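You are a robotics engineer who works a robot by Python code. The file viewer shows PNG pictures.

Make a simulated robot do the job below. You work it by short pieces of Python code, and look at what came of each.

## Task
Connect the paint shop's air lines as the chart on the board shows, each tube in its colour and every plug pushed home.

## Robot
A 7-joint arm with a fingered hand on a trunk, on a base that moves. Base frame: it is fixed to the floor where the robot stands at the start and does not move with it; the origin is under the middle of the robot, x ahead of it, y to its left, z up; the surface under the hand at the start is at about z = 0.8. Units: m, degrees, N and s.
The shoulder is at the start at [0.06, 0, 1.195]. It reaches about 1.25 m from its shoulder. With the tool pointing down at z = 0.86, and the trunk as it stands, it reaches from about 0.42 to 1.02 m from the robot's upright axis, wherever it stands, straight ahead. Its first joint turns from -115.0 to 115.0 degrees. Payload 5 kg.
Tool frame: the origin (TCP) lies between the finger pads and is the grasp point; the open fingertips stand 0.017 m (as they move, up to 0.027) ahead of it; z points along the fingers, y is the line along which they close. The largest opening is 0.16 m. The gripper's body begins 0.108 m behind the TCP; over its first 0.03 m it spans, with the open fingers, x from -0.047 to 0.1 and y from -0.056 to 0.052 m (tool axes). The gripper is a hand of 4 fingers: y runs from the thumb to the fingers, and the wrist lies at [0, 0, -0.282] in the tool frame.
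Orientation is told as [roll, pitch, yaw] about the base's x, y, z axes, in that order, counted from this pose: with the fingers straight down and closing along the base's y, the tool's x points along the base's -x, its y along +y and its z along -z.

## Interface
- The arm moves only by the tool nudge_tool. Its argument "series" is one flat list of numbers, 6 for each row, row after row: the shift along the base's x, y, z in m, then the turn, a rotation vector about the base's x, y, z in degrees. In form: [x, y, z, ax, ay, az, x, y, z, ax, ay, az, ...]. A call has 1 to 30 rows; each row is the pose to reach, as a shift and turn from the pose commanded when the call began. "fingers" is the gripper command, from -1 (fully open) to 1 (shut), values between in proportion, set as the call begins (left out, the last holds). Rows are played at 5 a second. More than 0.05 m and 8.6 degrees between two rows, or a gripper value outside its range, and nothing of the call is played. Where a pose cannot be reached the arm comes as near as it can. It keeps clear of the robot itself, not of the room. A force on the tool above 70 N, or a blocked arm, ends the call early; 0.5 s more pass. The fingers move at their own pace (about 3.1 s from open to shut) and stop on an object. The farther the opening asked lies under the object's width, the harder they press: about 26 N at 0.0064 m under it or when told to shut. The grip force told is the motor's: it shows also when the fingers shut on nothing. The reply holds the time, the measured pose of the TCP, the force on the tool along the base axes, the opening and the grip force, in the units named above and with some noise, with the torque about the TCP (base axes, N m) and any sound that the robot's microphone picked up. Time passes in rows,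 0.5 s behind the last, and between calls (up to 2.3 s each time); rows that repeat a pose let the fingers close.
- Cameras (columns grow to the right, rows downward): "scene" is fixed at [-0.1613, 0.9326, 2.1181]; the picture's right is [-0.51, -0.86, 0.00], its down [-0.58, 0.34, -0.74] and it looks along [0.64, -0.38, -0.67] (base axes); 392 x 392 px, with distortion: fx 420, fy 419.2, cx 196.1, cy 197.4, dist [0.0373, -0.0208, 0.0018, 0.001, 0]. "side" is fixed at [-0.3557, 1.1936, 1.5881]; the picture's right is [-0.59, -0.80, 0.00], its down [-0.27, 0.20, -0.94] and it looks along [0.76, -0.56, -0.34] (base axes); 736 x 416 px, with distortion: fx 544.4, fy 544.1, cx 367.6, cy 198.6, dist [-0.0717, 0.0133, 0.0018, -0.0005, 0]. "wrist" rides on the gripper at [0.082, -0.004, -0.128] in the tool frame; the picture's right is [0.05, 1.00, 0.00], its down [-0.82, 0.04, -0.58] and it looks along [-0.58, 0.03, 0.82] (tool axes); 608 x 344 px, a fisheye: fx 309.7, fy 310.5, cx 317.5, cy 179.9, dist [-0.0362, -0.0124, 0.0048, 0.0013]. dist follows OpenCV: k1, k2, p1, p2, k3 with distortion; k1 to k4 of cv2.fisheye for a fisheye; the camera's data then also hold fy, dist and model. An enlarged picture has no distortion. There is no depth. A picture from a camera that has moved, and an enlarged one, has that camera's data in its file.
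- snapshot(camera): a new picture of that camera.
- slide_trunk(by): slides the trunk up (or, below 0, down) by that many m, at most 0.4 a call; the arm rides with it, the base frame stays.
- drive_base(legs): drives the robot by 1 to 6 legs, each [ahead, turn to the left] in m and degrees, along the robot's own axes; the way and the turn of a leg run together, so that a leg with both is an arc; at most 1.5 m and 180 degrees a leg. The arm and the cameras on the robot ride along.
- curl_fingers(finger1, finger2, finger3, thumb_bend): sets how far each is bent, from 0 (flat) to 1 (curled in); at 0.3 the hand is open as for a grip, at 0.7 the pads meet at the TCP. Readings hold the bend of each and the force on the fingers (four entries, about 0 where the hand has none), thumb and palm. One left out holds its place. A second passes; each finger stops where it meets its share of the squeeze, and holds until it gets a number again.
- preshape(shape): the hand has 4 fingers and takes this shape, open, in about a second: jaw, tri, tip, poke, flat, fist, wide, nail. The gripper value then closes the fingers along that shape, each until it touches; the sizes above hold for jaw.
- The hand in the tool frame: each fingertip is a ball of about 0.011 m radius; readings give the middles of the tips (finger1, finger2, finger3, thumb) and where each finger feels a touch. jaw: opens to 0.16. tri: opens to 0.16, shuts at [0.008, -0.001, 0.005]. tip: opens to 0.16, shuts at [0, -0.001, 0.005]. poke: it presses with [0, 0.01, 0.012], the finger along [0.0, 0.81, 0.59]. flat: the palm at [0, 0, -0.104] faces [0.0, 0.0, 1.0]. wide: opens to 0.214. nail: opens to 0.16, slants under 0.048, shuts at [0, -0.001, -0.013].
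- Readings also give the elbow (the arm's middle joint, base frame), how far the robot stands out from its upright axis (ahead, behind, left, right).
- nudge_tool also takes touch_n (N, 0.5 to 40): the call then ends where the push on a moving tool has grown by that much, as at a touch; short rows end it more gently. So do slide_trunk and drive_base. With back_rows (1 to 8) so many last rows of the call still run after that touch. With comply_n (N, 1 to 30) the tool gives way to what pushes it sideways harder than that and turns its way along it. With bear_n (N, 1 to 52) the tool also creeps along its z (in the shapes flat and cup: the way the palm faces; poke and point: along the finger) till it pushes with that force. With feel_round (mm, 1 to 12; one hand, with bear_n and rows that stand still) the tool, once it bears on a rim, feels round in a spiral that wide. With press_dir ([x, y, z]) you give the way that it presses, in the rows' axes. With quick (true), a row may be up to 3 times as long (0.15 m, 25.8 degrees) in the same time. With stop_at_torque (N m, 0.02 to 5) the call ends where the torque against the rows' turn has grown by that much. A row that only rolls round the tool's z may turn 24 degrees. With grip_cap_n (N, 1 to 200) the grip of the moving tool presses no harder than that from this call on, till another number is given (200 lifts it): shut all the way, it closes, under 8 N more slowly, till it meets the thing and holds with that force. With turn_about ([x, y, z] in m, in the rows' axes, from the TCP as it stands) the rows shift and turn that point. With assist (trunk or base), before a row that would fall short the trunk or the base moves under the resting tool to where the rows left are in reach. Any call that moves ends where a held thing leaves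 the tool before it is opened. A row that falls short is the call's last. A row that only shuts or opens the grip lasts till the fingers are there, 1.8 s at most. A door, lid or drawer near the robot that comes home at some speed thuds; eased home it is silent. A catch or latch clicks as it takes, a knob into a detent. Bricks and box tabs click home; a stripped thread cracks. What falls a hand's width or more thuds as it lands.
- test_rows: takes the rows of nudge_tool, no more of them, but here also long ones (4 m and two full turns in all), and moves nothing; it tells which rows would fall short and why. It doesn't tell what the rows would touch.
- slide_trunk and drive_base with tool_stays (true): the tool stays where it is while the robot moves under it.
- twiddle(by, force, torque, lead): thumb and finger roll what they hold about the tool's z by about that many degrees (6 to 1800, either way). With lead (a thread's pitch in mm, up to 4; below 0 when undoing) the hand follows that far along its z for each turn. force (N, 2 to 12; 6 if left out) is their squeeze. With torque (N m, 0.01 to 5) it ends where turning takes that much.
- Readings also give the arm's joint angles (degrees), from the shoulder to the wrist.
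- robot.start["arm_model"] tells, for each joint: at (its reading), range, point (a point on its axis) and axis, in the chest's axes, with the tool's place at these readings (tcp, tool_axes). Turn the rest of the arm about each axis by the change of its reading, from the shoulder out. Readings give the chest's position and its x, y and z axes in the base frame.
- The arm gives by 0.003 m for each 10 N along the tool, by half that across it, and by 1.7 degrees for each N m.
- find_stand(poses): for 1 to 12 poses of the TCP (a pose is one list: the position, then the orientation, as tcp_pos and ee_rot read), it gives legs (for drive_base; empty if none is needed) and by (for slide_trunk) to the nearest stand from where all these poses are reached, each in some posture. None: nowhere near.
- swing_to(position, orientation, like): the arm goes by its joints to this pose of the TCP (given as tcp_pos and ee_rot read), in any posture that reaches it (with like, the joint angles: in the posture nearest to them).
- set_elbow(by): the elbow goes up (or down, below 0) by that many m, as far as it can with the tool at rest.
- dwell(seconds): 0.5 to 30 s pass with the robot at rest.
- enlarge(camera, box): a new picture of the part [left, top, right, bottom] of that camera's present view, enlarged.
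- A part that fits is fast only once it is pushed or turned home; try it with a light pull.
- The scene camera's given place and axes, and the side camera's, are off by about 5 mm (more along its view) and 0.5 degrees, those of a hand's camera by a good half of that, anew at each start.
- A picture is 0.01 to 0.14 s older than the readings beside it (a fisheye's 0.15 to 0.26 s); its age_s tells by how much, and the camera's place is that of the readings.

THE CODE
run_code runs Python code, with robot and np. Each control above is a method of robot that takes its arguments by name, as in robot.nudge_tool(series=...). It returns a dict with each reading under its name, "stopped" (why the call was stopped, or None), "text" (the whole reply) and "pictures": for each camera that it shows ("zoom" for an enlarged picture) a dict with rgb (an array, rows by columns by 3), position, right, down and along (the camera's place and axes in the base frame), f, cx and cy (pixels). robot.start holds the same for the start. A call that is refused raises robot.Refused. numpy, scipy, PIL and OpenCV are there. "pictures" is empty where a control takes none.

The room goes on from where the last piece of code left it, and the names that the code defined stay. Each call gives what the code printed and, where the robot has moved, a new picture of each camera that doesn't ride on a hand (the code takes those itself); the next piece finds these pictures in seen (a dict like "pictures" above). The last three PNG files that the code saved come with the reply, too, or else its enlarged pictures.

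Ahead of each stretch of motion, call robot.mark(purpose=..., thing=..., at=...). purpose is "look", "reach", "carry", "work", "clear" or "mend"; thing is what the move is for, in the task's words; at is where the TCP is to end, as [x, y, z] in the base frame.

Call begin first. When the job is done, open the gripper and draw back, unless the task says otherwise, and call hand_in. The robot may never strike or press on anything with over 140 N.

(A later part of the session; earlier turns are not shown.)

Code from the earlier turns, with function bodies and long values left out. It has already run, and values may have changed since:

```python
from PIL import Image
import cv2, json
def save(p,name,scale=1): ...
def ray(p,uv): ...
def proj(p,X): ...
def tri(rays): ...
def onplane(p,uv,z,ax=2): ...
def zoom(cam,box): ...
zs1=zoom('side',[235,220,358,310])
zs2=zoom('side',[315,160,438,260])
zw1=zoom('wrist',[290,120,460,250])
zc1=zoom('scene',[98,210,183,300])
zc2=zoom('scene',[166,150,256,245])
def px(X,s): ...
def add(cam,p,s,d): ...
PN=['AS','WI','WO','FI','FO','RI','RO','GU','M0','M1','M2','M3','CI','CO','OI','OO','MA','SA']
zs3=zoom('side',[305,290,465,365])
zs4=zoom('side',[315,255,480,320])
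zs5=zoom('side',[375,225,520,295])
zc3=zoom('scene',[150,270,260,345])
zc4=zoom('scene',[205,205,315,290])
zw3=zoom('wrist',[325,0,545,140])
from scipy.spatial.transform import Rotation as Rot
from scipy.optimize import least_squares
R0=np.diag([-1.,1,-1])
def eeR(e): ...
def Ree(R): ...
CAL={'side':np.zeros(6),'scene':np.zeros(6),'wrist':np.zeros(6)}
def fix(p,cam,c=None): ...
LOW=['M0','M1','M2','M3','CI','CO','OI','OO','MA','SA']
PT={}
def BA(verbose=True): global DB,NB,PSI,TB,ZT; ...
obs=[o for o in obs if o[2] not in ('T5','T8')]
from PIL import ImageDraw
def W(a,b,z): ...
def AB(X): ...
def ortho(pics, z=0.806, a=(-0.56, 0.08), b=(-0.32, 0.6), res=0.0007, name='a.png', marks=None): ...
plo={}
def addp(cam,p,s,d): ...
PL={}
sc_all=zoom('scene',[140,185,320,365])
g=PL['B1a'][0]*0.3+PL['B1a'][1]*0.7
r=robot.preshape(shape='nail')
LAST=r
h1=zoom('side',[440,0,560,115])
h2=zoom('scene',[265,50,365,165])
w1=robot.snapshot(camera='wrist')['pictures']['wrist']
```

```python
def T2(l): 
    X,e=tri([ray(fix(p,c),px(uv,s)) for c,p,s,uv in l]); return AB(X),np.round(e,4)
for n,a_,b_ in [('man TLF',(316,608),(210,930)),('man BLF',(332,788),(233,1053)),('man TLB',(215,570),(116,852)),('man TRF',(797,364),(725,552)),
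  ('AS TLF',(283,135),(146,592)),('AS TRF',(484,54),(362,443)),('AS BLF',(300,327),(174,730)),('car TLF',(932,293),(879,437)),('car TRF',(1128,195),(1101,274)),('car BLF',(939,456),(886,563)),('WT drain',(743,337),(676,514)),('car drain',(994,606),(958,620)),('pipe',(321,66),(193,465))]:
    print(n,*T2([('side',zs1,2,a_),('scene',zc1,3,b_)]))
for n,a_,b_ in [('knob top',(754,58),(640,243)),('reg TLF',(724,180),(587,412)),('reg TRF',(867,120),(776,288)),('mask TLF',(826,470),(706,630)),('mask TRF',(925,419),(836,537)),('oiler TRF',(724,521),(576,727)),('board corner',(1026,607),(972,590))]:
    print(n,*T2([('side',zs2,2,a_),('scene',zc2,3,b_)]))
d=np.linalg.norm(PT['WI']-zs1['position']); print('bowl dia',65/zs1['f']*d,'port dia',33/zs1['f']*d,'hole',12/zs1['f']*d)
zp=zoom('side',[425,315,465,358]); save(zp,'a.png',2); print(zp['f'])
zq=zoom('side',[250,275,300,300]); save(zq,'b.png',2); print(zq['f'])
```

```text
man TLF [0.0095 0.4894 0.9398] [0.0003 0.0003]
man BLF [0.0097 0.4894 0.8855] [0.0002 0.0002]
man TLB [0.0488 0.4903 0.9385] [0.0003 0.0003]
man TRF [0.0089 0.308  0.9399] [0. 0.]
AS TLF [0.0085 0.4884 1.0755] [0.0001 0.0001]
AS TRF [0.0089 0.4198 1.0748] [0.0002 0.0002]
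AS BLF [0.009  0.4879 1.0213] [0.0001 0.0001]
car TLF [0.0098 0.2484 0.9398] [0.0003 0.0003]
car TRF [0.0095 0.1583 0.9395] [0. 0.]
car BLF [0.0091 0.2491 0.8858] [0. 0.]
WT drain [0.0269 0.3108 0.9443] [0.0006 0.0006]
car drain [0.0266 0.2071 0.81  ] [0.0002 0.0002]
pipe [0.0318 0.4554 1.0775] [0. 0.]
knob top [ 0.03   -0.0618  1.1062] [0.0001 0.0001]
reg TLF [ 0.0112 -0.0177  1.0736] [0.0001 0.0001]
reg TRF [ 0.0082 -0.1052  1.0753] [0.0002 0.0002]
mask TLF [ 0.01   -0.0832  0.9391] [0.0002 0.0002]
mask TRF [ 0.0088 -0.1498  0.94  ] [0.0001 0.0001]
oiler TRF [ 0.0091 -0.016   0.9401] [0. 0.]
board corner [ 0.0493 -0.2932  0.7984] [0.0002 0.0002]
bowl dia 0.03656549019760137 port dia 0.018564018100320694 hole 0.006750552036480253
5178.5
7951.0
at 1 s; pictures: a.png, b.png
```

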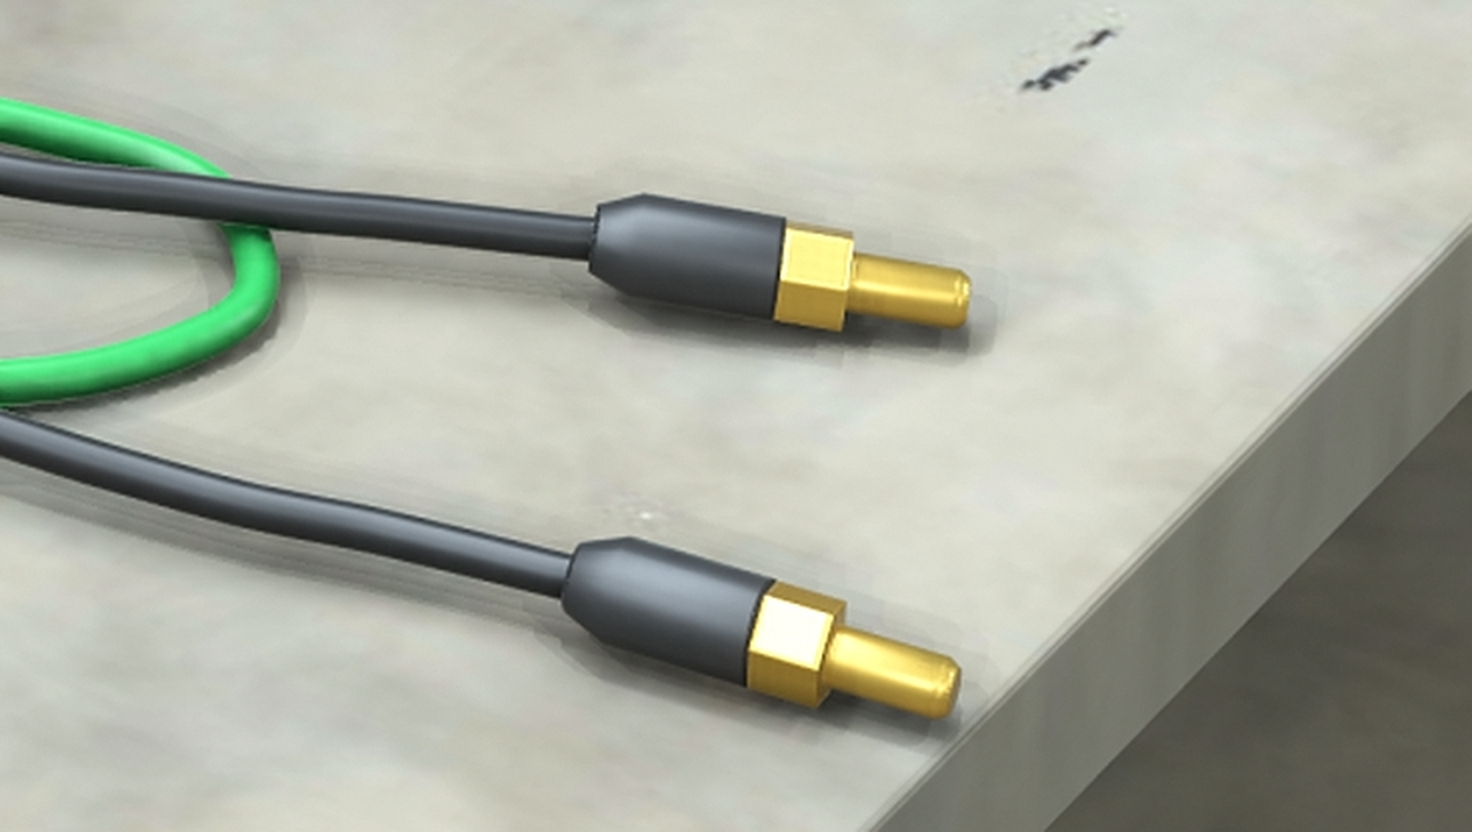

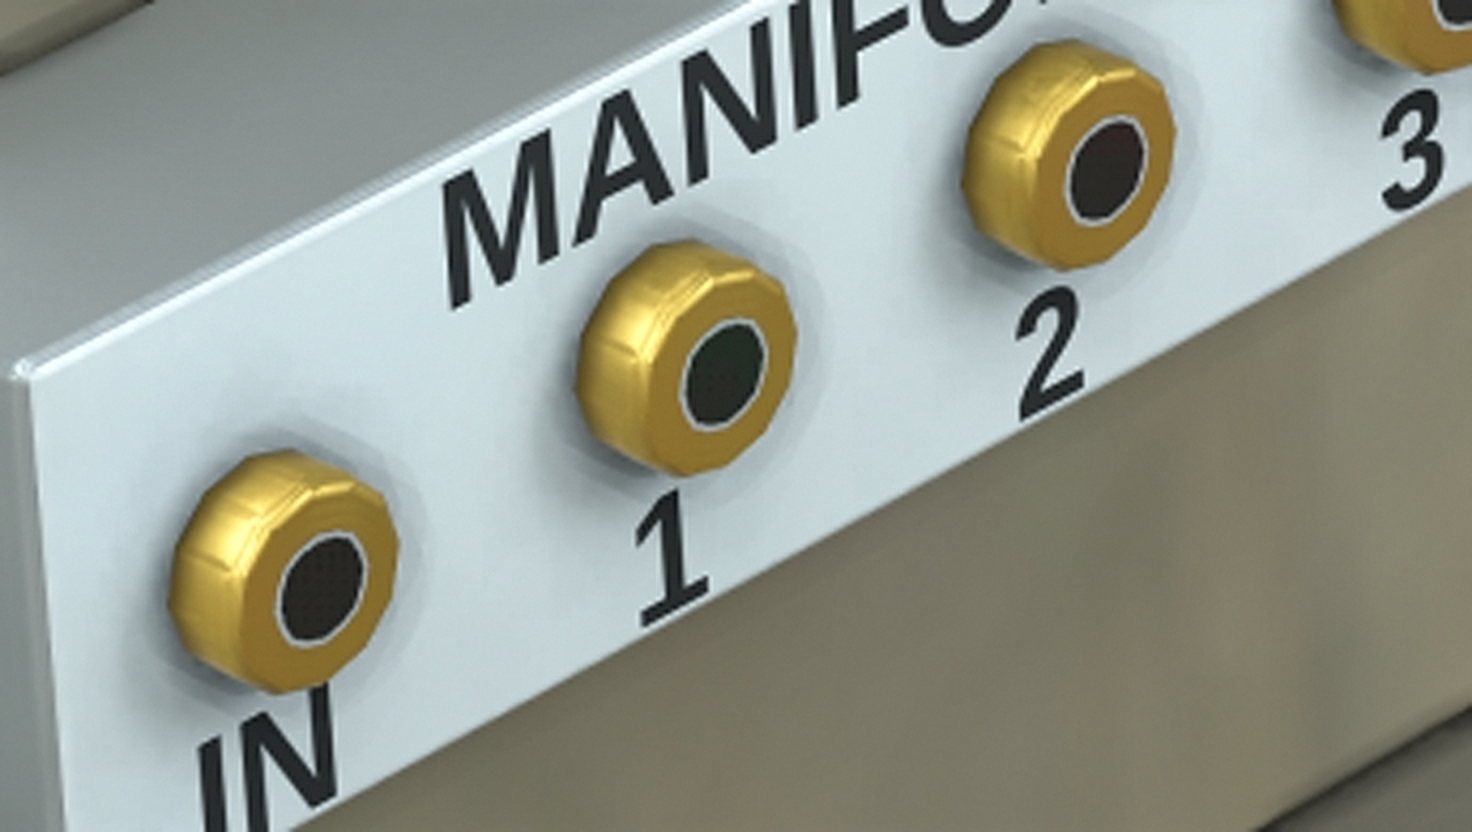

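```python
from scipy.interpolate import CubicSpline, BSpline
UPV=np.array([0,0,1.])
PG=np.array([0,-0.001,0.005])   # middle between the two fingertip balls, tool frame
def Rh(yaw,th,roll,flip=False):
    # yaw: plug heading from the board normal (left +), th: hand lean behind the plug, roll: left side up +
    y=np.radians(yaw+PSI); t=np.radians(th)
    u=np.array([np.cos(y),np.sin(y),0]); l=np.cross(UPV,u)
    z=np.sin(t)*u-np.cos(t)*UPV; x=-np.cos(t)*u-np.sin(t)*UPV
    R=np.stack([x,l,z],1)
    if flip: R=R@np.diag([-1.,-1,1])
    return Rot.from_rotvec(u*np.radians(roll)).as_matrix()@R
# state vector q=[a,b,z of pinch point, yaw, th, roll]
def pose(q):
    R=Rh(*q[3:6]); return W(*q[:3])-R@PG,R
def meas(r): return np.array(r['tcp_pos']),eeR(r['ee_rot'])
def toq(p,R,near):
    f=lambda x: Rot.from_matrix(Rh(*x)@R.T).as_rotvec()
    o=least_squares(f,np.array(near[3:6],float)).x
    return np.r_[AB(p+R@PG),o]
CMD=(np.array(LAST['tcp_pos']),eeR(LAST['ee_rot'])); Q=toq(*CMD,[0,0,0,-16,0,0]); print(Q)
def path(ctrl,v=0.046,w=8.0,acc=0.014,dec=None):
    C=np.array(ctrl,float); n=len(C); k=min(3,n-1)
    t=np.r_[np.zeros(k),np.linspace(0,1,n-k+1),np.ones(k)]
    S=BSpline(t,C,k)(np.linspace(0,1,400))
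    P=[pose(q) for q in S]
    dp=np.array([np.linalg.norm(P[i+1][0]-P[i][0]) for i in range(399)])
    RR=Rot.from_matrix(np.array([p[1] for p in P])); da=np.degrees((RR[1:]*RR[:-1].inv()).magnitude())
    ds=np.maximum(np.maximum(dp/v,da/w),1e-9); s=np.r_[0,np.cumsum(ds)]   # in rows at full speed
    A=acc/v; D=(dec or acc)/v; sm=(s[1:]+s[:-1])/2
    vel=np.minimum(1,np.minimum(np.sqrt(2*A*sm),np.sqrt(2*D*(s[-1]-sm))))
    T=np.r_[0,np.cumsum(ds/vel)]; N=max(1,int(np.ceil(T[-1])))
    tt=np.linspace(0,T[-1],N+1)[1:]
    return [np.array([np.interp(x,T,S[:,j]) for j in range(6)]) for x in tt]
def rows_of(qs,base=None):
    p0,Rc=base or CMD; out=[]; prev=np.zeros(3)
    for q in qs:
        p,R=pose(q); rv=Rot.from_matrix(R@Rc.T).as_rotvec(); a=np.linalg.norm(rv)
        if a>1e-6:
            alt=rv*(a-2*np.pi)/a
            if np.linalg.norm(alt-prev)<np.linalg.norm(rv-prev): rv=alt
        prev=rv; out+=list(p-p0)+list(np.degrees(rv))
    return [float(x) for x in out]
# clearance model
BOX={'board':(0.049,0.08,-0.295,0.52,0.8,1.5),'table':(-0.435,0.3,-1.2,1.2,0.7,0.8),'man':(0.009,0.05,0.308,0.49,0.885,0.941),'pipe':(0.02,0.05,0.444,0.467,1.07,1.9),'knob':(0.014,0.046,-0.078,-0.045,1.07,1.107),
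 'parcel':(-0.20,-0.03,0.535,0.70,0.8,0.89),'tray':(-0.42,-0.24,-0.56,-0.38,0.8,0.84),'bins':(-0.22,-0.10,-0.7,-0.35,0.8,0.84)}
for nm,(p1,p2) in dict(AS=('AS','AS'),WT=('WI','WO'),OF=('FI','FO'),RE=('RI','RO'),GU=('GU','GU'),CF=('CI','CO'),OL=('OI','OO'),MA=('MA','MA'),SA=('SA','SA')).items():
    q1,q2=AB(PT[p1]),AB(PT[p2]); m=0.035 if p1==p2 else 0.024
    BOX['blk'+nm]=(0.009,0.05,q2[1]-m,q1[1]+m,q1[2]-0.03,q1[2]+0.026)
    if nm in('WT','OF','CF','OL'): c=(q1[1]+q2[1])/2; BOX['bowl'+nm]=(0.009,0.046,c-0.018,c+0.018,q1[2]-0.10,q1[2]-0.03)
FILLED={}
def hand_spheres(op=0.014):
    S=[]
    def seg(n,a,b,r,k=5):
        for s in np.linspace(0,1,k): S.append((n,np.array(a)*(1-s)+np.array(b)*s,r))
    h=op/2+0.011
    for x,n in((0.03,'f1'),(-0.03,'f3')): seg(n,(x,0.124,-0.014),(x,0.103,-0.036),0.011,3); seg(n,(x,0.103,-0.036),(x,0.04,-0.11),0.013,8)
    for sg,n in((1,'f2'),(-1,'th')):
        seg(n+'tip',(0,sg*h-0.001,0.005+sg*0.001),(0,sg*h-0.001,-0.012),0.011,3)
        seg(n,(0,sg*h,-0.026),(0,sg*(h+0.038),-0.052),0.013,5); seg(n,(0,sg*(h+0.038),-0.052),(0,sg*0.04,-0.11),0.014,5)
    for x in(-0.035,0,0.035):
        for y in(-0.042,0,0.042):
            for z in(-0.118,-0.14,-0.16): S.append(('body',np.array([x,y,z]),0.015))
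    S.append(('cam',np.array([0.086,-0.004,-0.13]),0.022))
    seg('wrist',(0,0,-0.18),(0,0,-0.23),0.036,3); S.append(('wrist',np.array([0,0,-0.282]),0.062))
    return [s[0] for s in S],np.array([s[1] for s in S]),np.array([s[2] for s in S])
def clear(qs,op=0.014,top=4,skip=()):
    nm,C,r=hand_spheres(op); best={}
    B=dict(BOX)
    for n in PN:
        q=AB(PT[n])
        if n in skip: continue
        B['port'+n]=(0,0.01,q[1]-0.009,q[1]+0.009,q[2]-0.009,q[2]+0.009)
        if n in FILLED: B['plug'+n]=(-0.036,0,q[1]-0.007,q[1]+0.007,q[2]-0.007,q[2]+0.007)
    for i,q in enumerate(np.atleast_2d(qs)):
        p,R=pose(q); X=p+C@R.T; X=np.stack([X@NB-DB,X@TB,X[:,2]],1)
        for k,b in B.items():
            lo=np.array(b[0::2]);hi=np.array(b[1::2]); e=np.maximum(lo-X,X-hi)
            d=np.linalg.norm(np.maximum(e,0),axis=1)+np.minimum(e.max(1),0)-r
            for j in np.where(d<0.03)[0]:
                key=(nm[j],k)
                if d[j]<best.get(key,(9,))[0]: best[key]=(d[j],i)
    return ', '.join('%s-%s %.0f@%d'%(k[0],k[1],v[0]*1000,v[1]) for k,v in sorted(best.items(),key=lambda kv:kv[1][0])[:top])
def plugq(k,s=0.036,th=30,roll=3,z=0.8115):
    T,Rr=PL[k]; d=T-Rr; d[2]=0; d/=np.linalg.norm(d); c=(T+Rr)/2+d*(0.025-s)
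    y=np.degrees(np.arctan2(d[1],d[0]))-PSI
    if y>115: y-=360
    return np.r_[AB(c)[:2],z,y,th,roll]
for k in PL: print(k,plugq(k),clear(plugq(k),0.026,6))
for n in PN:
    q=AB(PT[n])
    print(n,[clear([-0.021,q[1],q[2]+0.004,0,th,ro],top=2,skip=(n,)) for th,ro in((30,3),(35,3),(35,20))])
g=plugq('G1b',th=35); hov=g+np.array([0,0,0.05,0,0,0])
qs=path([Q,(Q+hov)/2+[0,0,0.02,0,0,0],hov+[0,0,0.1,0,0,0],hov]); print(len(qs),clear(qs))
print(robot.test_rows(series=rows_of(qs))['text'])
```

```text
[ -0.293   -0.1599   1.3491 -16.155    0.       0.1   ]
B1a [-0.0612  0.2563  0.8115 63.0685 30.      3.    ] thtip-table 0@0, f2tip-table 1@0, f1-table 8@0, th-bowlCF 12@0, body-portCI 21@0, th-blkCF 22@0
B1b [-0.0401  0.2349  0.8115 36.4267 30.      3.    ] thtip-table 0@0, f2tip-table 1@0, f1-table 8@0, body-portCO 23@0, th-table 24@0, thtip-bowlCF 24@0
B2a [  -0.2976    0.0054    0.8115 -162.9498   30.        3.    ] thtip-table 0@0, f2tip-table 1@0, f1-table 8@0, th-table 24@0, f2-table 27@0
B2b [  -0.2842   -0.0361    0.8115 -162.7568   30.        3.    ] thtip-table 0@0, f2tip-table 1@0, f1-table 8@0, th-table 24@0, f2-table 27@0
B3a [  -0.17     -0.1081    0.8115 -243.4009   30.        3.    ] thtip-table 0@0, f2tip-table 1@0, f1-table 8@0, th-table 24@0, f2-table 27@0
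B3b [  -0.2007   -0.1278    0.8115 -214.6412   30.        3.    ] thtip-table 0@0, f2tip-table 1@0, f1-table 8@0, wrist-portGU 16@0, wrist-blkGU 23@0, th-table 24@0
G1a [-0.0943  0.301   0.8115 23.5755 30.      3.    ] thtip-table 0@0, f2tip-table 1@0, f1-table 8@0, th-table 24@0, f2-table 27@0
G1b [-0.1584  0.3942  0.8115 46.6968 30.      3.    ] thtip-table 0@0, f2tip-table 1@0, f1-table 8@0, th-table 24@0, f2-table 27@0
G2a [-0.0268 -0.0595  0.8115 69.3221 30.      3.    ] th-blkMA -13@0, body-blkMA -13@0, th-portMA -7@0, body-portMA -5@0, thtip-table 0@0, f2tip-table 1@0
G2b [-0.0718 -0.0441  0.8115 73.8778 30.      3.    ] thtip-table 0@0, f2tip-table 1@0, f1-table 8@0, th-blkMA 23@0, th-table 24@0, th-portMA 25@0
K1a [  -0.3563    0.1854    0.8115 -156.5014   30.        3.    ] thtip-table 0@0, f2tip-table 1@0, f1-table 8@0, th-table 24@0, f2-table 27@0
K1b [  -0.3936    0.2552    0.8115 -169.111    30.        3.    ] thtip-table 0@0, f2tip-table 1@0, f1-table 8@0, th-table 24@0, f2-table 27@0
K2a [  -0.3454   -0.1251    0.8115 -201.9242   30.        3.    ] thtip-table 0@0, f2tip-table 1@0, f1-table 8@0, th-table 24@0, f2-table 27@0
K2b [  -0.3621   -0.1657    0.8115 -201.8449   30.        3.    ] thtip-table 0@0, f2tip-table 1@0, f1-table 8@0, th-table 24@0, f2-table 27@0
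R1a [-0.2395  0.3612  0.8115 99.3187 30.      3.    ] thtip-table 0@0, f2tip-table 1@0, f1-table 8@0, th-table 24@0, f2-table 27@0
R1b [  -0.2817    0.3436    0.8115 -230.1818   30.        3.    ] thtip-table 0@0, f2tip-table 1@0, f1-table 8@0, th-table 24@0, f2-table 27@0
R2a [-0.055   0.1337  0.8115 16.9758 30.      3.    ] thtip-table 0@0, f2tip-table 1@0, f1-table 8@0, th-table 24@0, f2-table 27@0
R2b [ -0.0566   0.0871   0.8115 -12.8402  30.       3.    ] thtip-table 0@0, f2tip-table 1@0, f1-table 8@0, f3-bowlCF 11@0, th-table 24@0, f2-table 27@0
AS ['f2tip-blkAS 18@0, thtip-blkAS 19@0', 'f2tip-blkAS 18@0, thtip-blkAS 20@0', 'f2tip-blkAS 18@0, thtip-blkAS 20@0']
WI ['f3-blkAS 10@0, f3-pipe 14@0', 'f3-blkAS 13@0, f3-pipe 16@0', 'f3-pipe 17@0, thtip-portWO 18@0']
WO ['f3-blkAS 12@0, f2tip-portWI 17@0', 'f3-blkAS 15@0, f2tip-portWI 17@0', 'f2tip-portWI 17@0, f2tip-blkWT 18@0']
FI ['f3-blkWT 10@0, thtip-portFO 18@0', 'f3-blkWT 13@0, thtip-portFO 18@0', 'thtip-portFO 18@0, f2tip-blkOF 18@0']
FO ['f2tip-portFI 17@0, f2tip-blkOF 18@0', 'f2tip-portFI 17@0, f2tip-blkOF 18@0', 'f2tip-portFI 18@0, f2tip-blkOF 18@0']
RI ['f3-blkOF 10@0, thtip-portRO 18@0', 'f3-blkOF 13@0, thtip-portRO 18@0', 'thtip-portRO 18@0, f2tip-blkRE 18@0']
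RO ['f2tip-portRI 17@0, f2tip-blkRE 18@0', 'f2tip-portRI 17@0, f2tip-blkRE 18@0', 'f2tip-portRI 18@0, f2tip-blkRE 18@0']
GU ['f3-blkRE 10@0, f2tip-blkGU 18@0', 'f3-blkRE 13@0, f2tip-blkGU 18@0', 'f2tip-blkGU 18@0, thtip-blkGU 20@0']
M0 ['thtip-portM1 18@0, f2tip-man 18@0', 'thtip-portM1 18@0, f2tip-man 18@0', 'thtip-portM1 18@0, f2tip-man 18@0']
M1 ['f2tip-portM0 17@0, thtip-portM2 18@0', 'f2tip-portM0 17@0, thtip-portM2 18@0', 'f2tip-portM0 17@0, f2tip-man 18@0']
M2 ['f3-man 11@0, f2tip-portM1 17@0', 'f3-man 14@0, f2tip-portM1 17@0', 'f2tip-portM1 18@0, thtip-portM3 18@0']
M3 ['f3-man 9@0, f2tip-portM2 17@0', 'f3-man 12@0, f2tip-portM2 17@0', 'f2tip-portM2 17@0, f2tip-man 18@0']
CI ['f3-man 9@0, f3-bowlWT 12@0', 'f3-man 12@0, f3-bowlWT 15@0', 'f3-bowlWT 7@0, thtip-portCO 18@0']
CO ['f3-bowlWT 3@0, f3-man 9@0', 'f3-bowlWT 5@0, f3-man 12@0', 'f3-bowlWT 6@0, f2tip-portCI 17@0']
OI ['f3-blkCF 10@0, f3-bowlOF 16@0', 'f3-blkCF 13@0, thtip-portOO 18@0', 'f3-bowlOF 13@0, thtip-portOO 18@0']
OO ['f3-bowlOF 3@0, f2tip-portOI 17@0', 'f3-bowlOF 5@0, f2tip-portOI 17@0', 'f3-bowlOF 5@0, f2tip-portOI 17@0']
MA ['f3-blkOL 10@0, f2tip-blkMA 18@0', 'f3-blkOL 13@0, f2tip-blkMA 18@0', 'f2tip-blkMA 18@0, thtip-blkMA 20@0']
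SA ['f3-blkMA 10@0, f2tip-blkSA 18@0', 'f3-blkMA 13@0, f2tip-blkSA 18@0', 'f2tip-blkSA 18@0, thtip-blkSA 20@0']
20 
every row is in reach
fingertips at the last pose, as now bent (base frame): [[0.486, 0.614, 0.866], [0.533, 0.631, 0.865], [0.51, 0.657, 0.901], [0.695, 0.546, 0.858]]
at 1 s; pictures: scene, side
```

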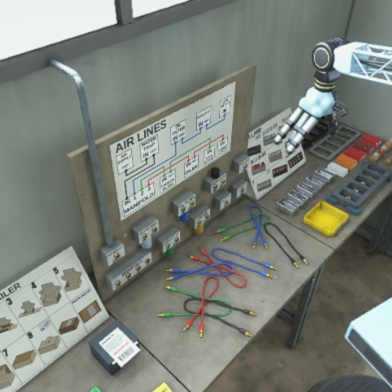

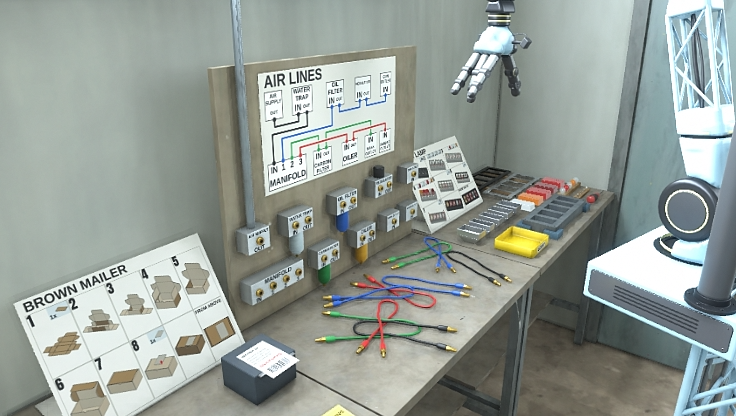

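```python
def fv(op): return float(1-op/0.08)
def brief(r):
    p,R=meas(r); q=toq(p,R,Q)
    print('t',r['clock'],'stop:',r['stopped'],'| q',np.round(q[:3],4),np.round(q[3:],1),'| F(a,b,z)',np.round([np.dot(r['force'],NB),np.dot(r['force'],TB),r['force'][2]],1),'| op',r['opening'],'grip',r['finger_force'],'| J',r['joint angles'])
    known=('clock','tcp_pos','ee_rot','force:','moment','opening','finger_force','shape','bend','finger forces','fingertips','joint angles','elbow','trunk travel','robot x','stands out','chest')
    for l in r['text'].split('\n'):
        if not l.startswith(known): print('   ',l)
def play(qs,**kw):
    global CMD,Q,LAST
    qs=list(qs); n=int(np.ceil(len(qs)/30)); k=int(np.ceil(len(qs)/n))
    for i in range(0,len(qs),k):
        part=qs[i:i+k]
        r=robot.nudge_tool(series=rows_of(part),**kw); LAST=r
        if r['stopped'] or 'bear_n' in kw or 'comply_n' in kw:
            CMD=meas(r); Q=toq(*CMD,part[len(part)//2]); brief(r)
            return r
        Q=np.array(part[-1]); CMD=pose(Q); brief(r)
    return r
def mark(purpose,thing,q): robot.mark(purpose=purpose,thing=thing,at=[round(float(v),4) for v in pose(q)[0]])
def zoom_at(cam,X,half,ref=None):
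    if ref is None: ref=robot.snapshot(camera='wrist')['pictures']['wrist'] if cam=='wrist' else robot.start['pictures'][cam]
    u,v=proj(fix(ref,cam),X); h,w=ref['rgb'].shape[:2]
    hx,hy=(half,half*416/736) if cam=='side' else (half,half)
    u=np.clip(u,hx,w-hx); v=np.clip(v,hy,h-hy)
    z=zoom(cam,[u-hx,v-hy,u+hx,v+hy]); z['cam']=cam; return z
mark('reach','plug of a green tube',g)
r=robot.preshape(shape='tip'); print(r['fingertips'])
r=play(qs,fingers=fv(0.030)); print(r['fingertips'])
w=robot.snapshot(camera='wrist')['pictures']['wrist']; save(w,'a.png',2)
zw=zoom_at('wrist',W(*g[:3]),60); save(zw,'b.png',2)
zs=zoom_at('side',W(*g[:3])+[0,0,0.05],80); save(zs,'c.png',2)
```

```text
[[0.0294, 0.1226, -0.012], [-0.0002, 0.0899, 0.007], [-0.0294, 0.1217, -0.0116], [0.0001, -0.0922, 0.004]]
t 6.3 stop: None | q [-0.1581  0.3929  0.8617] [46.5 34.7  2.8] | F(a,b,z) [-0.  -0.7  0. ] | op 0.0306 grip 0.2 | J [-26.4, 51.5, 20.4, 103.7, -22.6, -4.3, -93.7]
    joints allow a turn about the tool's z of: [360.0, -180.0]
[[0.0301, 0.1192, -0.0108], [0.0003, 0.0248, 0.006], [-0.0296, 0.1202, -0.0109], [-0.0005, -0.0273, 0.0043]]
at 6 s; pictures: scene, side, a.png, b.png, c.png
```

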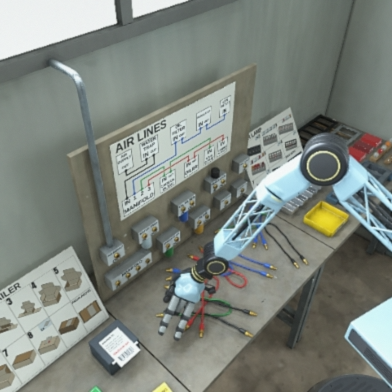

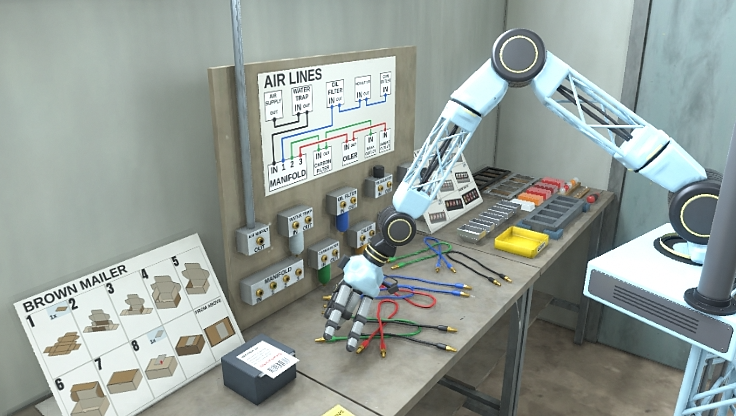

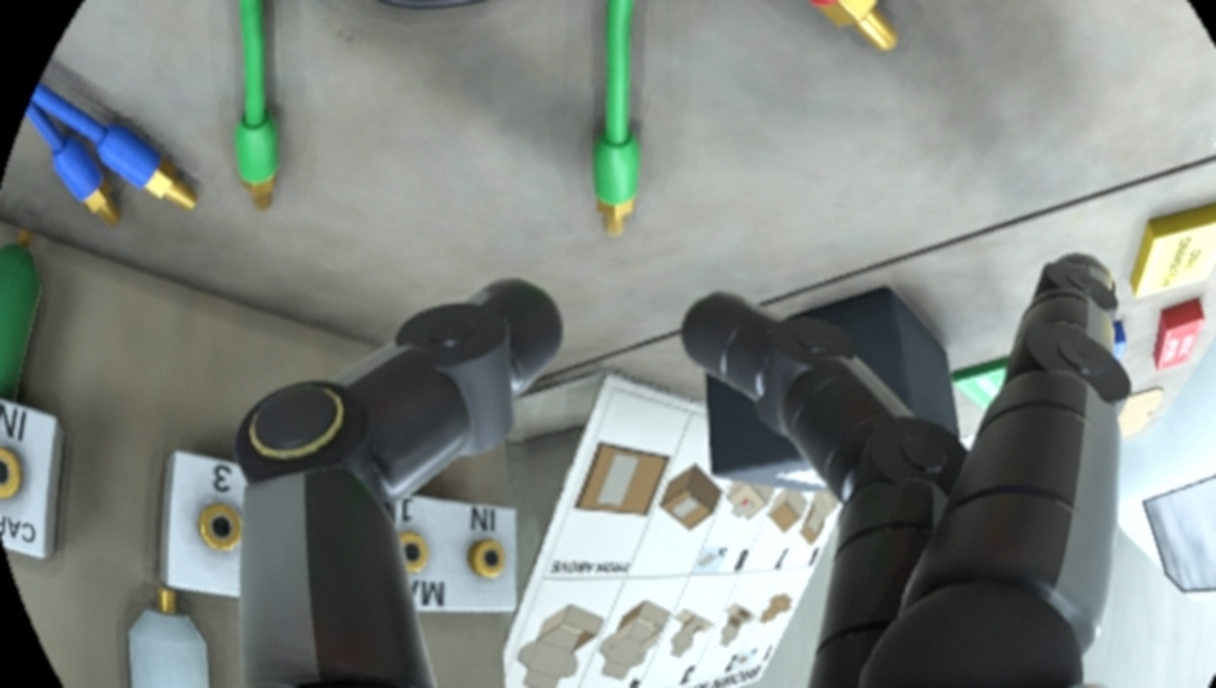

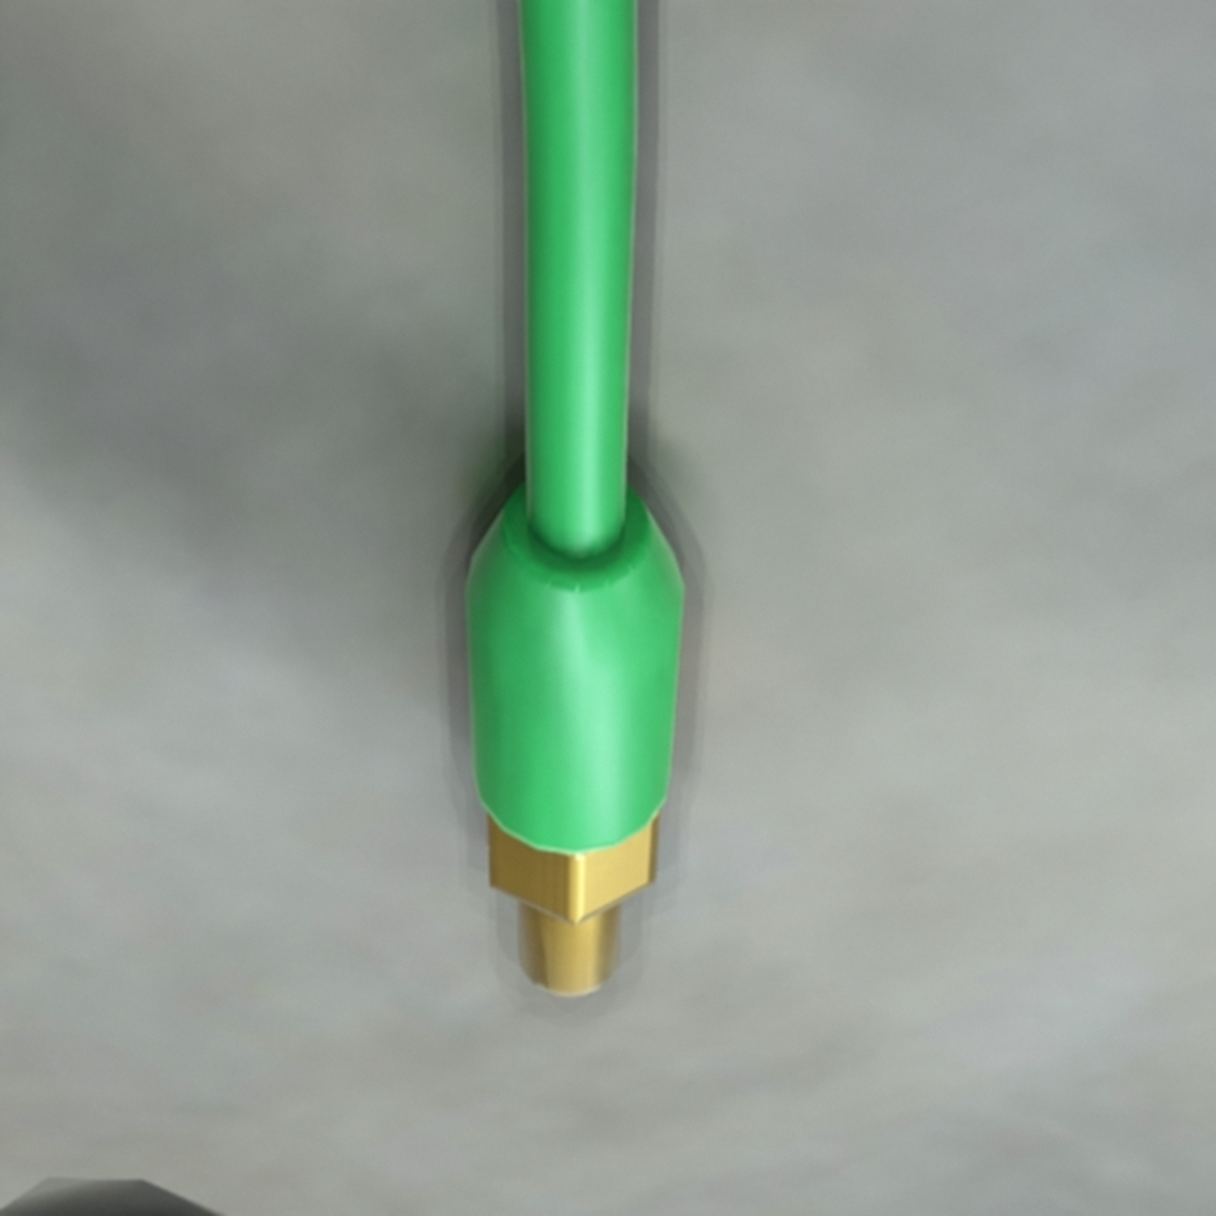

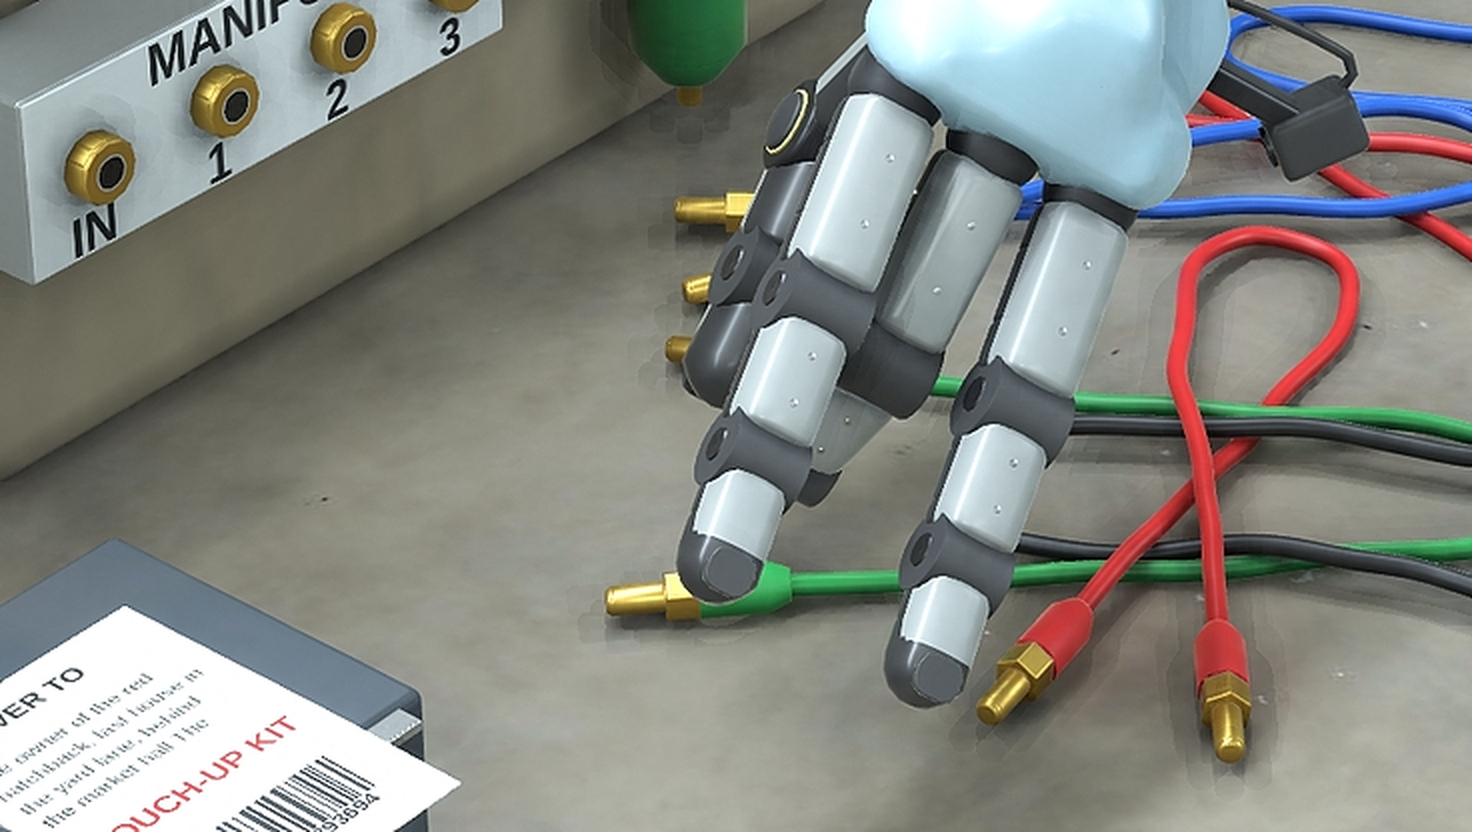

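```python
import time
from scipy.optimize import minimize
from scipy import ndimage as ndi
def snap(): return robot.snapshot(camera='wrist')['pictures']['wrist']
def port_uv(z,n,show=None):
    res=0.0001; g_=np.arange(-130,131)*res
    B,Z=np.meshgrid(g_,g_); P=PT[n]+B.ravel()[:,None]*TB+Z.ravel()[:,None]*UPV
    uv=proj(fix(z,z['cam']),P).reshape(261,261,2).astype(np.float32)
    im=cv2.remap(z['rgb'],uv[...,0],uv[...,1],cv2.INTER_LINEAR).astype(float)
    yel=(im[...,0]-im[...,2])/(im[...,0]+im[...,2]+20); lum=im.mean(2)
    rr=np.hypot(B,Z)
    K=np.where(rr<0.0036,1/np.sum(rr<0.0036),0)-np.where((rr>0.0040)&(rr<0.0065),1/np.sum((rr>0.0040)&(rr<0.0065)),0)
    sc=cv2.filter2D(-im[...,0],-1,K[60:201,60:201]); sc[rr>0.006]=-1e9
    i,j=np.unravel_index(sc.argmax(),sc.shape); c=np.array([j,i],float)
    an=np.linspace(0,2*np.pi,48,endpoint=False); rs=np.arange(28,50,0.5)
    for it in range(2):
        prof=ndi.map_coordinates(ndi.gaussian_filter(im[...,0],1),[c[1]+np.outer(np.sin(an),rs),c[0]+np.outer(np.cos(an),rs)],order=1)
        re=rs[np.gradient(prof,axis=1).argmax(1)]
        s=least_squares(lambda x:x[0]+x[1]*np.cos(an)+x[2]*np.sin(an)-re,[38,0,0],loss='cauchy',f_scale=0.7); c+=s.x[1:]
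    X=PT[n]+(c[0]-130)*res*TB+(c[1]-130)*res*UPV
    return proj(fix(z,z['cam']),X),(c-130)*0.1,s.x[0]*0.1,np.median(np.abs(s.fun))*0.1,sc.max()
def see_ports(names,ref=None,keep=True):
    ref=ref or snap()
    for n in names:
        d=np.linalg.norm(PT[n]-ref['position']); u,v=proj(fix(ref,'wrist'),PT[n])
        if not(8<u<600 and 8<v<336): print(n,'out of view'); continue
        z=zoom_at('wrist',PT[n],45,ref); uv,off,rad,err,sc=port_uv(z,n)
        ok=3.3<rad<4.4 and err<0.12 and sc>25
        print(n,'off mm',off.round(2),'r %.2f err %.2f sc %.0f'%(rad,err,sc),'ok' if ok else 'BAD')
        if ok and keep:
            zz={k:v for k,v in z.items() if k!='rgb'}; zz['sig']=z['f']*np.hypot(0.0002/d,0.0006); obs.append(('wrist',zz,n,uv))
w=snap(); print(w['position'],LAST['tcp_pos'])
see_ports(['M0','M1','M3'],w)
BA()
DIM=dict(rn=0.004,Ln=0.0155,Rx=0.0068,Lh=0.025,rs=0.00675,Ls=0.0435,rr=0.0045,L=0.05)
def masks(z,col):
    im=cv2.GaussianBlur(z['rgb'],(0,0),0.8).astype(float); R_,G_,B_=im[...,0],im[...,1],im[...,2]
    sg=lambda x:1/(1+np.exp(-np.clip(x,-30,30)))
    mx=im.max(2)+15
    brass=sg(((np.minimum(R_,G_*1.25)-B_)/mx-0.24)/0.03)*sg((G_/(R_+1)-0.55)/0.03)*sg((1.05-G_/(R_+1))/0.03)
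    if col=='G': c=sg(((G_-np.maximum(R_,B_))/mx-0.13)/0.025)
    elif col=='R': c=sg(((R_-np.maximum(G_,B_))/mx-0.30)/0.04)*(1-brass)
    elif col=='B': c=sg(((B_-R_)/mx-0.28)/0.04)
    else: c=sg((95-im.mean(2))/8)*(1-brass)
    dark=sg((85-im.max(2))/6)*(1-brass)*(1-c)
    return brass,c,dark
def plug_polys(cam,tip,u,hexr,D=None):
    D=D or DIM
    e1=np.cross(UPV,u); e1/=np.linalg.norm(e1); e2=np.cross(u,e1)
    def ring(s,r,n=20,ph=0):
        a=np.arange(n)*2*np.pi/n+ph; return tip-u*s+r*(np.cos(a)[:,None]*e1+np.sin(a)[:,None]*e2)
    secs=[(1,[ring(0,D['rn']-0.0009),ring(0.0011,D['rn']),ring(D['Ln'],D['rn'])]),(1,[ring(D['Ln'],D['Rx'],6,hexr),ring(D['Lh'],D['Rx'],6,hexr)]),(2,[ring(D['Lh'],D['rs']),ring(D['Ls'],D['rs']),ring(D['L'],D['rr'])])]
    if (cam['position']-tip+u*0.02)@u>0: secs=secs[::-1]
    out=[]
    for c,rs in secs:
        X=np.vstack(rs)-cam['position']; zz=X@cam['along']
        uv=np.stack([X@cam['right']/zz*cam['f']+cam['cx'],X@cam['down']/zz*cam['f']+cam['cy']],1)
        out.append((c,cv2.convexHull(uv.astype(np.float32))[:,0]))
    return out
def uvec(yaw,pitch):
    y=np.radians(yaw+PSI);p=np.radians(pitch); return np.array([np.cos(y)*np.cos(p),np.sin(y)*np.cos(p),np.sin(p)])
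def overlay(z,tip,u,hexr,name=None,crop=None,size=600,ports=()):
    cam=fix(z,z['cam']); P=plug_polys(cam,tip,u,hexr); A=np.vstack([p for c,p in P]+[np.atleast_2d(proj(cam,PT[n])) for n in ports])
    c=(A.max(0)+A.min(0))/2; h=(A.max(0)-A.min(0)).max()*0.72; s=size/(2*h)
    M=np.array([[s,0,size/2-s*c[0]],[0,s,size/2-s*c[1]]]); im=cv2.warpAffine(z['rgb'],M,(size,size),flags=cv2.INTER_CUBIC)
    for k,p in P: cv2.polylines(im,[np.round((p*s+M[:,2])*16).astype(np.int32)],True,(255,0,255) if k==1 else (0,255,255),1,cv2.LINE_AA,4)
    for n in ports:
        a=np.linspace(0,2*np.pi,30); p=proj(cam,PT[n]+0.004*(np.cos(a)[:,None]*TB+np.sin(a)[:,None]*UPV))
        cv2.polylines(im,[np.round((p*s+M[:,2])*16).astype(np.int32)],True,(0,255,0),1,cv2.LINE_AA,4)
    return im
def sheet(ims,name):
    h=max(i.shape[0] for i in ims); Image.fromarray(np.hstack([np.pad(i,((0,h-i.shape[0]),(0,0),(0,0))) for i in ims])).save(name)
def prep(z,col,wt=1.0,dontcare=None):
    b,c,d=masks(z,col); wb=(2*b-1)*(1-0.9*d); wc=(2*c-1)*(1-0.9*d)
    if dontcare is not None: wb=wb*(1-dontcare); wc=wc*(1-dontcare)
    return fix(z,z['cam']),wb.astype(np.float32),wc.astype(np.float32),wt
def score(V,tip,u,hexr,D=None):
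    tot=0
    for cam,wb,wc,wt in V:
        P=plug_polys(cam,tip,u,hexr,D); A=np.vstack([p for c,p in P])
        x0,y0=np.maximum(np.floor(A.min(0))-2,0).astype(int); x1,y1=np.minimum(np.ceil(A.max(0))+3,wb.shape[::-1]).astype(int)
        if x1<=x0 or y1<=y0: continue
        k=1 if (x1-x0)*(y1-y0)>20000 else 3
        im=np.zeros(((y1-y0)*k,(x1-x0)*k),np.uint8)
        for c,p in P: cv2.fillConvexPoly(im,np.round((((p-[x0,y0])+0.5)*k-0.5)*64).astype(np.int32),int(c),cv2.LINE_8,6)
        m1=(im==1).astype(np.float32); m2=(im==2).astype(np.float32)
        if k>1: m1=cv2.resize(m1,(x1-x0,y1-y0),interpolation=cv2.INTER_AREA); m2=cv2.resize(m2,(x1-x0,y1-y0),interpolation=cv2.INTER_AREA)
        mm=np.linalg.norm(tip-cam['position'])/cam['f']*1000
        tot+=wt*mm*mm*float((m1*wb[y0:y1,x0:x1]).sum()+(m2*wc[y0:y1,x0:x1]).sum())
    return tot
def nm(f,x0,step,it=600):
    x0=np.array(x0,float); S=np.vstack([x0]+[x0+np.eye(len(x0))[i]*step[i] for i in range(len(x0))])
    return minimize(f,x0,method='Nelder-Mead',options=dict(initial_simplex=S,maxfev=it,xatol=1e-2,fatol=1e-2))
def fit_table(zs_,col,q0,s=0.036,free=False):
    # x: da,db,dz (mm) of the grasp point, yaw, pitch, hex
    V=[prep(z,col,1.0 if z['cam']=='wrist' else 0.3) for z in zs_]
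    def un(x):
        u=uvec(q0[3]+x[3],x[4]); return W(q0[0]+x[0]/1e3,q0[1]+x[1]/1e3,ZT+0.0068+x[2]/1e3)+u*s,u,np.radians(x[5])
    f=lambda x:-score(V,*un(x))+(0.02 if free else 1.0)*(30*x[2]**2+0.5*x[4]**2)
    best=min((nm(f,[0,0,0,0,0,h],[2,2,0.5,4,1,15]) for h in(0,30)),key=lambda r:r.fun); best=nm(f,best.x,[.7,.7,.3,1.5,1,10])
    print('table fit',best.x.round(2),'score %.0f'%-best.fun); return best.x,un(best.x)
zw=zoom_at('wrist',W(*g[:3]),60,w)
x,(tip,u,hx)=fit_table([zw],'G',g)
b_,c_,d_=masks(zw,'G')
sheet([overlay(zw,tip,u,hx),(np.stack([b_,c_,d_],2)*255).astype(np.uint8)],'a.png')
```

```text
[0.553  0.4596 0.9222] [0.6117, 0.5847, 0.8659]
M0 off mm [1.53 1.16] r 4.40 err 0.04 sc 103 BAD
M1 off mm [2.08 1.26] r 4.38 err 0.04 sc 109 ok
M3 off mm [3.51 1.13] r 4.37 err 0.04 sc 104 ok
psi 16.161580430932588 d,zl,zu,zt [0.91   0.9159 1.0507 0.8005]
side [ 0.1509  0.1329 -2.9394] [0.0365 0.1023 0.038 ]
scene [-1.2504 -0.8411 -4.6294] [ 0.2975  0.1744 -0.4947]
wrist [ 1.8711 -0.0764 -3.6962] [0.0143 0.0206 0.0747]
side 11 rms 0.26 max M3 0.75
side 12 rms 0.18 max WI 0.52
wrist 8 rms 0.16 max GU 0.41
wrist 7 rms 0.2 max WI 0.45
scene 9 rms 0.17 max CI 0.29
scene 11 rms 0.18 max OO 0.53
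scene 4 rms 0.24 max T3 0.36
scene 1 rms 0.07 max T4 0.1
side 4 rms 0.11 max T3 0.21
side 1 rms 0.07 max T4 0.08
wrist 5 rms 0.12 max T3 0.2
wrist 1 rms 0.56 max M1 0.73
wrist 1 rms 0.27 max M3 0.37
sd [0.002  0.0009 0.0015 0.0015 0.0016 0.0012 0.0017 0.0015]
table fit [ 4.36  2.26 -0.1   0.09  0.09 27.7 ] score 534
at 6 s; pictures: a.png
```

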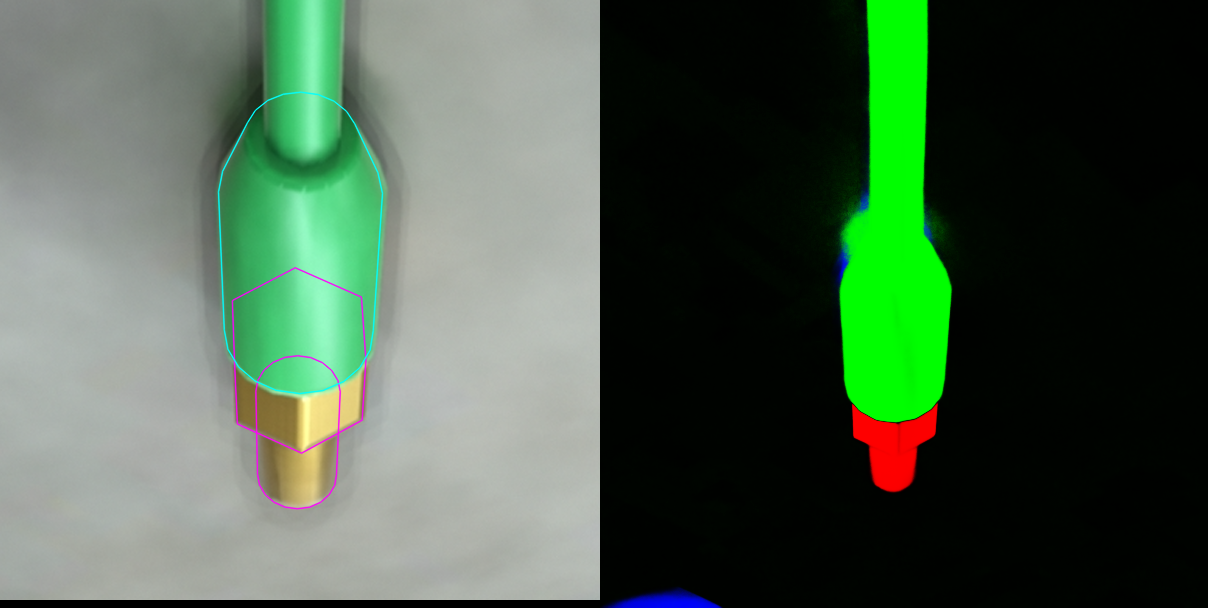

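```python
Q=toq(*CMD,Q)
def ball_overlay(z,r,name=None):
    p,R=meas(r); cam=fix(z,z['cam']); im=z['rgb'].copy()
    for t in (np.array(r['fingertips'][1]),np.array(r['fingertips'][3])):
        X=p+R@t; d=X-cam['position']; D=np.linalg.norm(d); d/=D; e1=np.cross(d,UPV); e1/=np.linalg.norm(e1); e2=np.cross(d,e1)
        a=np.linspace(0,2*np.pi,60); rr=0.011/np.sqrt(1-(0.011/D)**2)
        uv=proj(cam,X+rr*(np.cos(a)[:,None]*e1+np.sin(a)[:,None]*e2))
        cv2.polylines(im,[np.round(uv*16).astype(np.int32)],True,(0,255,255),1,cv2.LINE_AA,4)
    return im
zb=zoom_at('wrist',W(*Q[:3]),90,w)
print(w['position'],w['along']); w2=snap(); print(w2['position'],w2['along'])
p,R=meas(LAST); print('cam in tool',R.T@(w['position']-p),R.T@w['along'],R.T@w['right'])
save(dict(rgb=ball_overlay(zb,LAST)),'a.png',1.5)
```

```text
[0.553  0.4596 0.9222] [ 0.3897  0.8558 -0.3401]
[0.553  0.4596 0.9222] [ 0.3897  0.8558 -0.3401]
cam in tool [ 0.0813 -0.0026 -0.1251] [-0.5768  0.0306  0.8163] [ 0.0531  0.9986 -0.    ]
at 6 s; pictures: a.png
```

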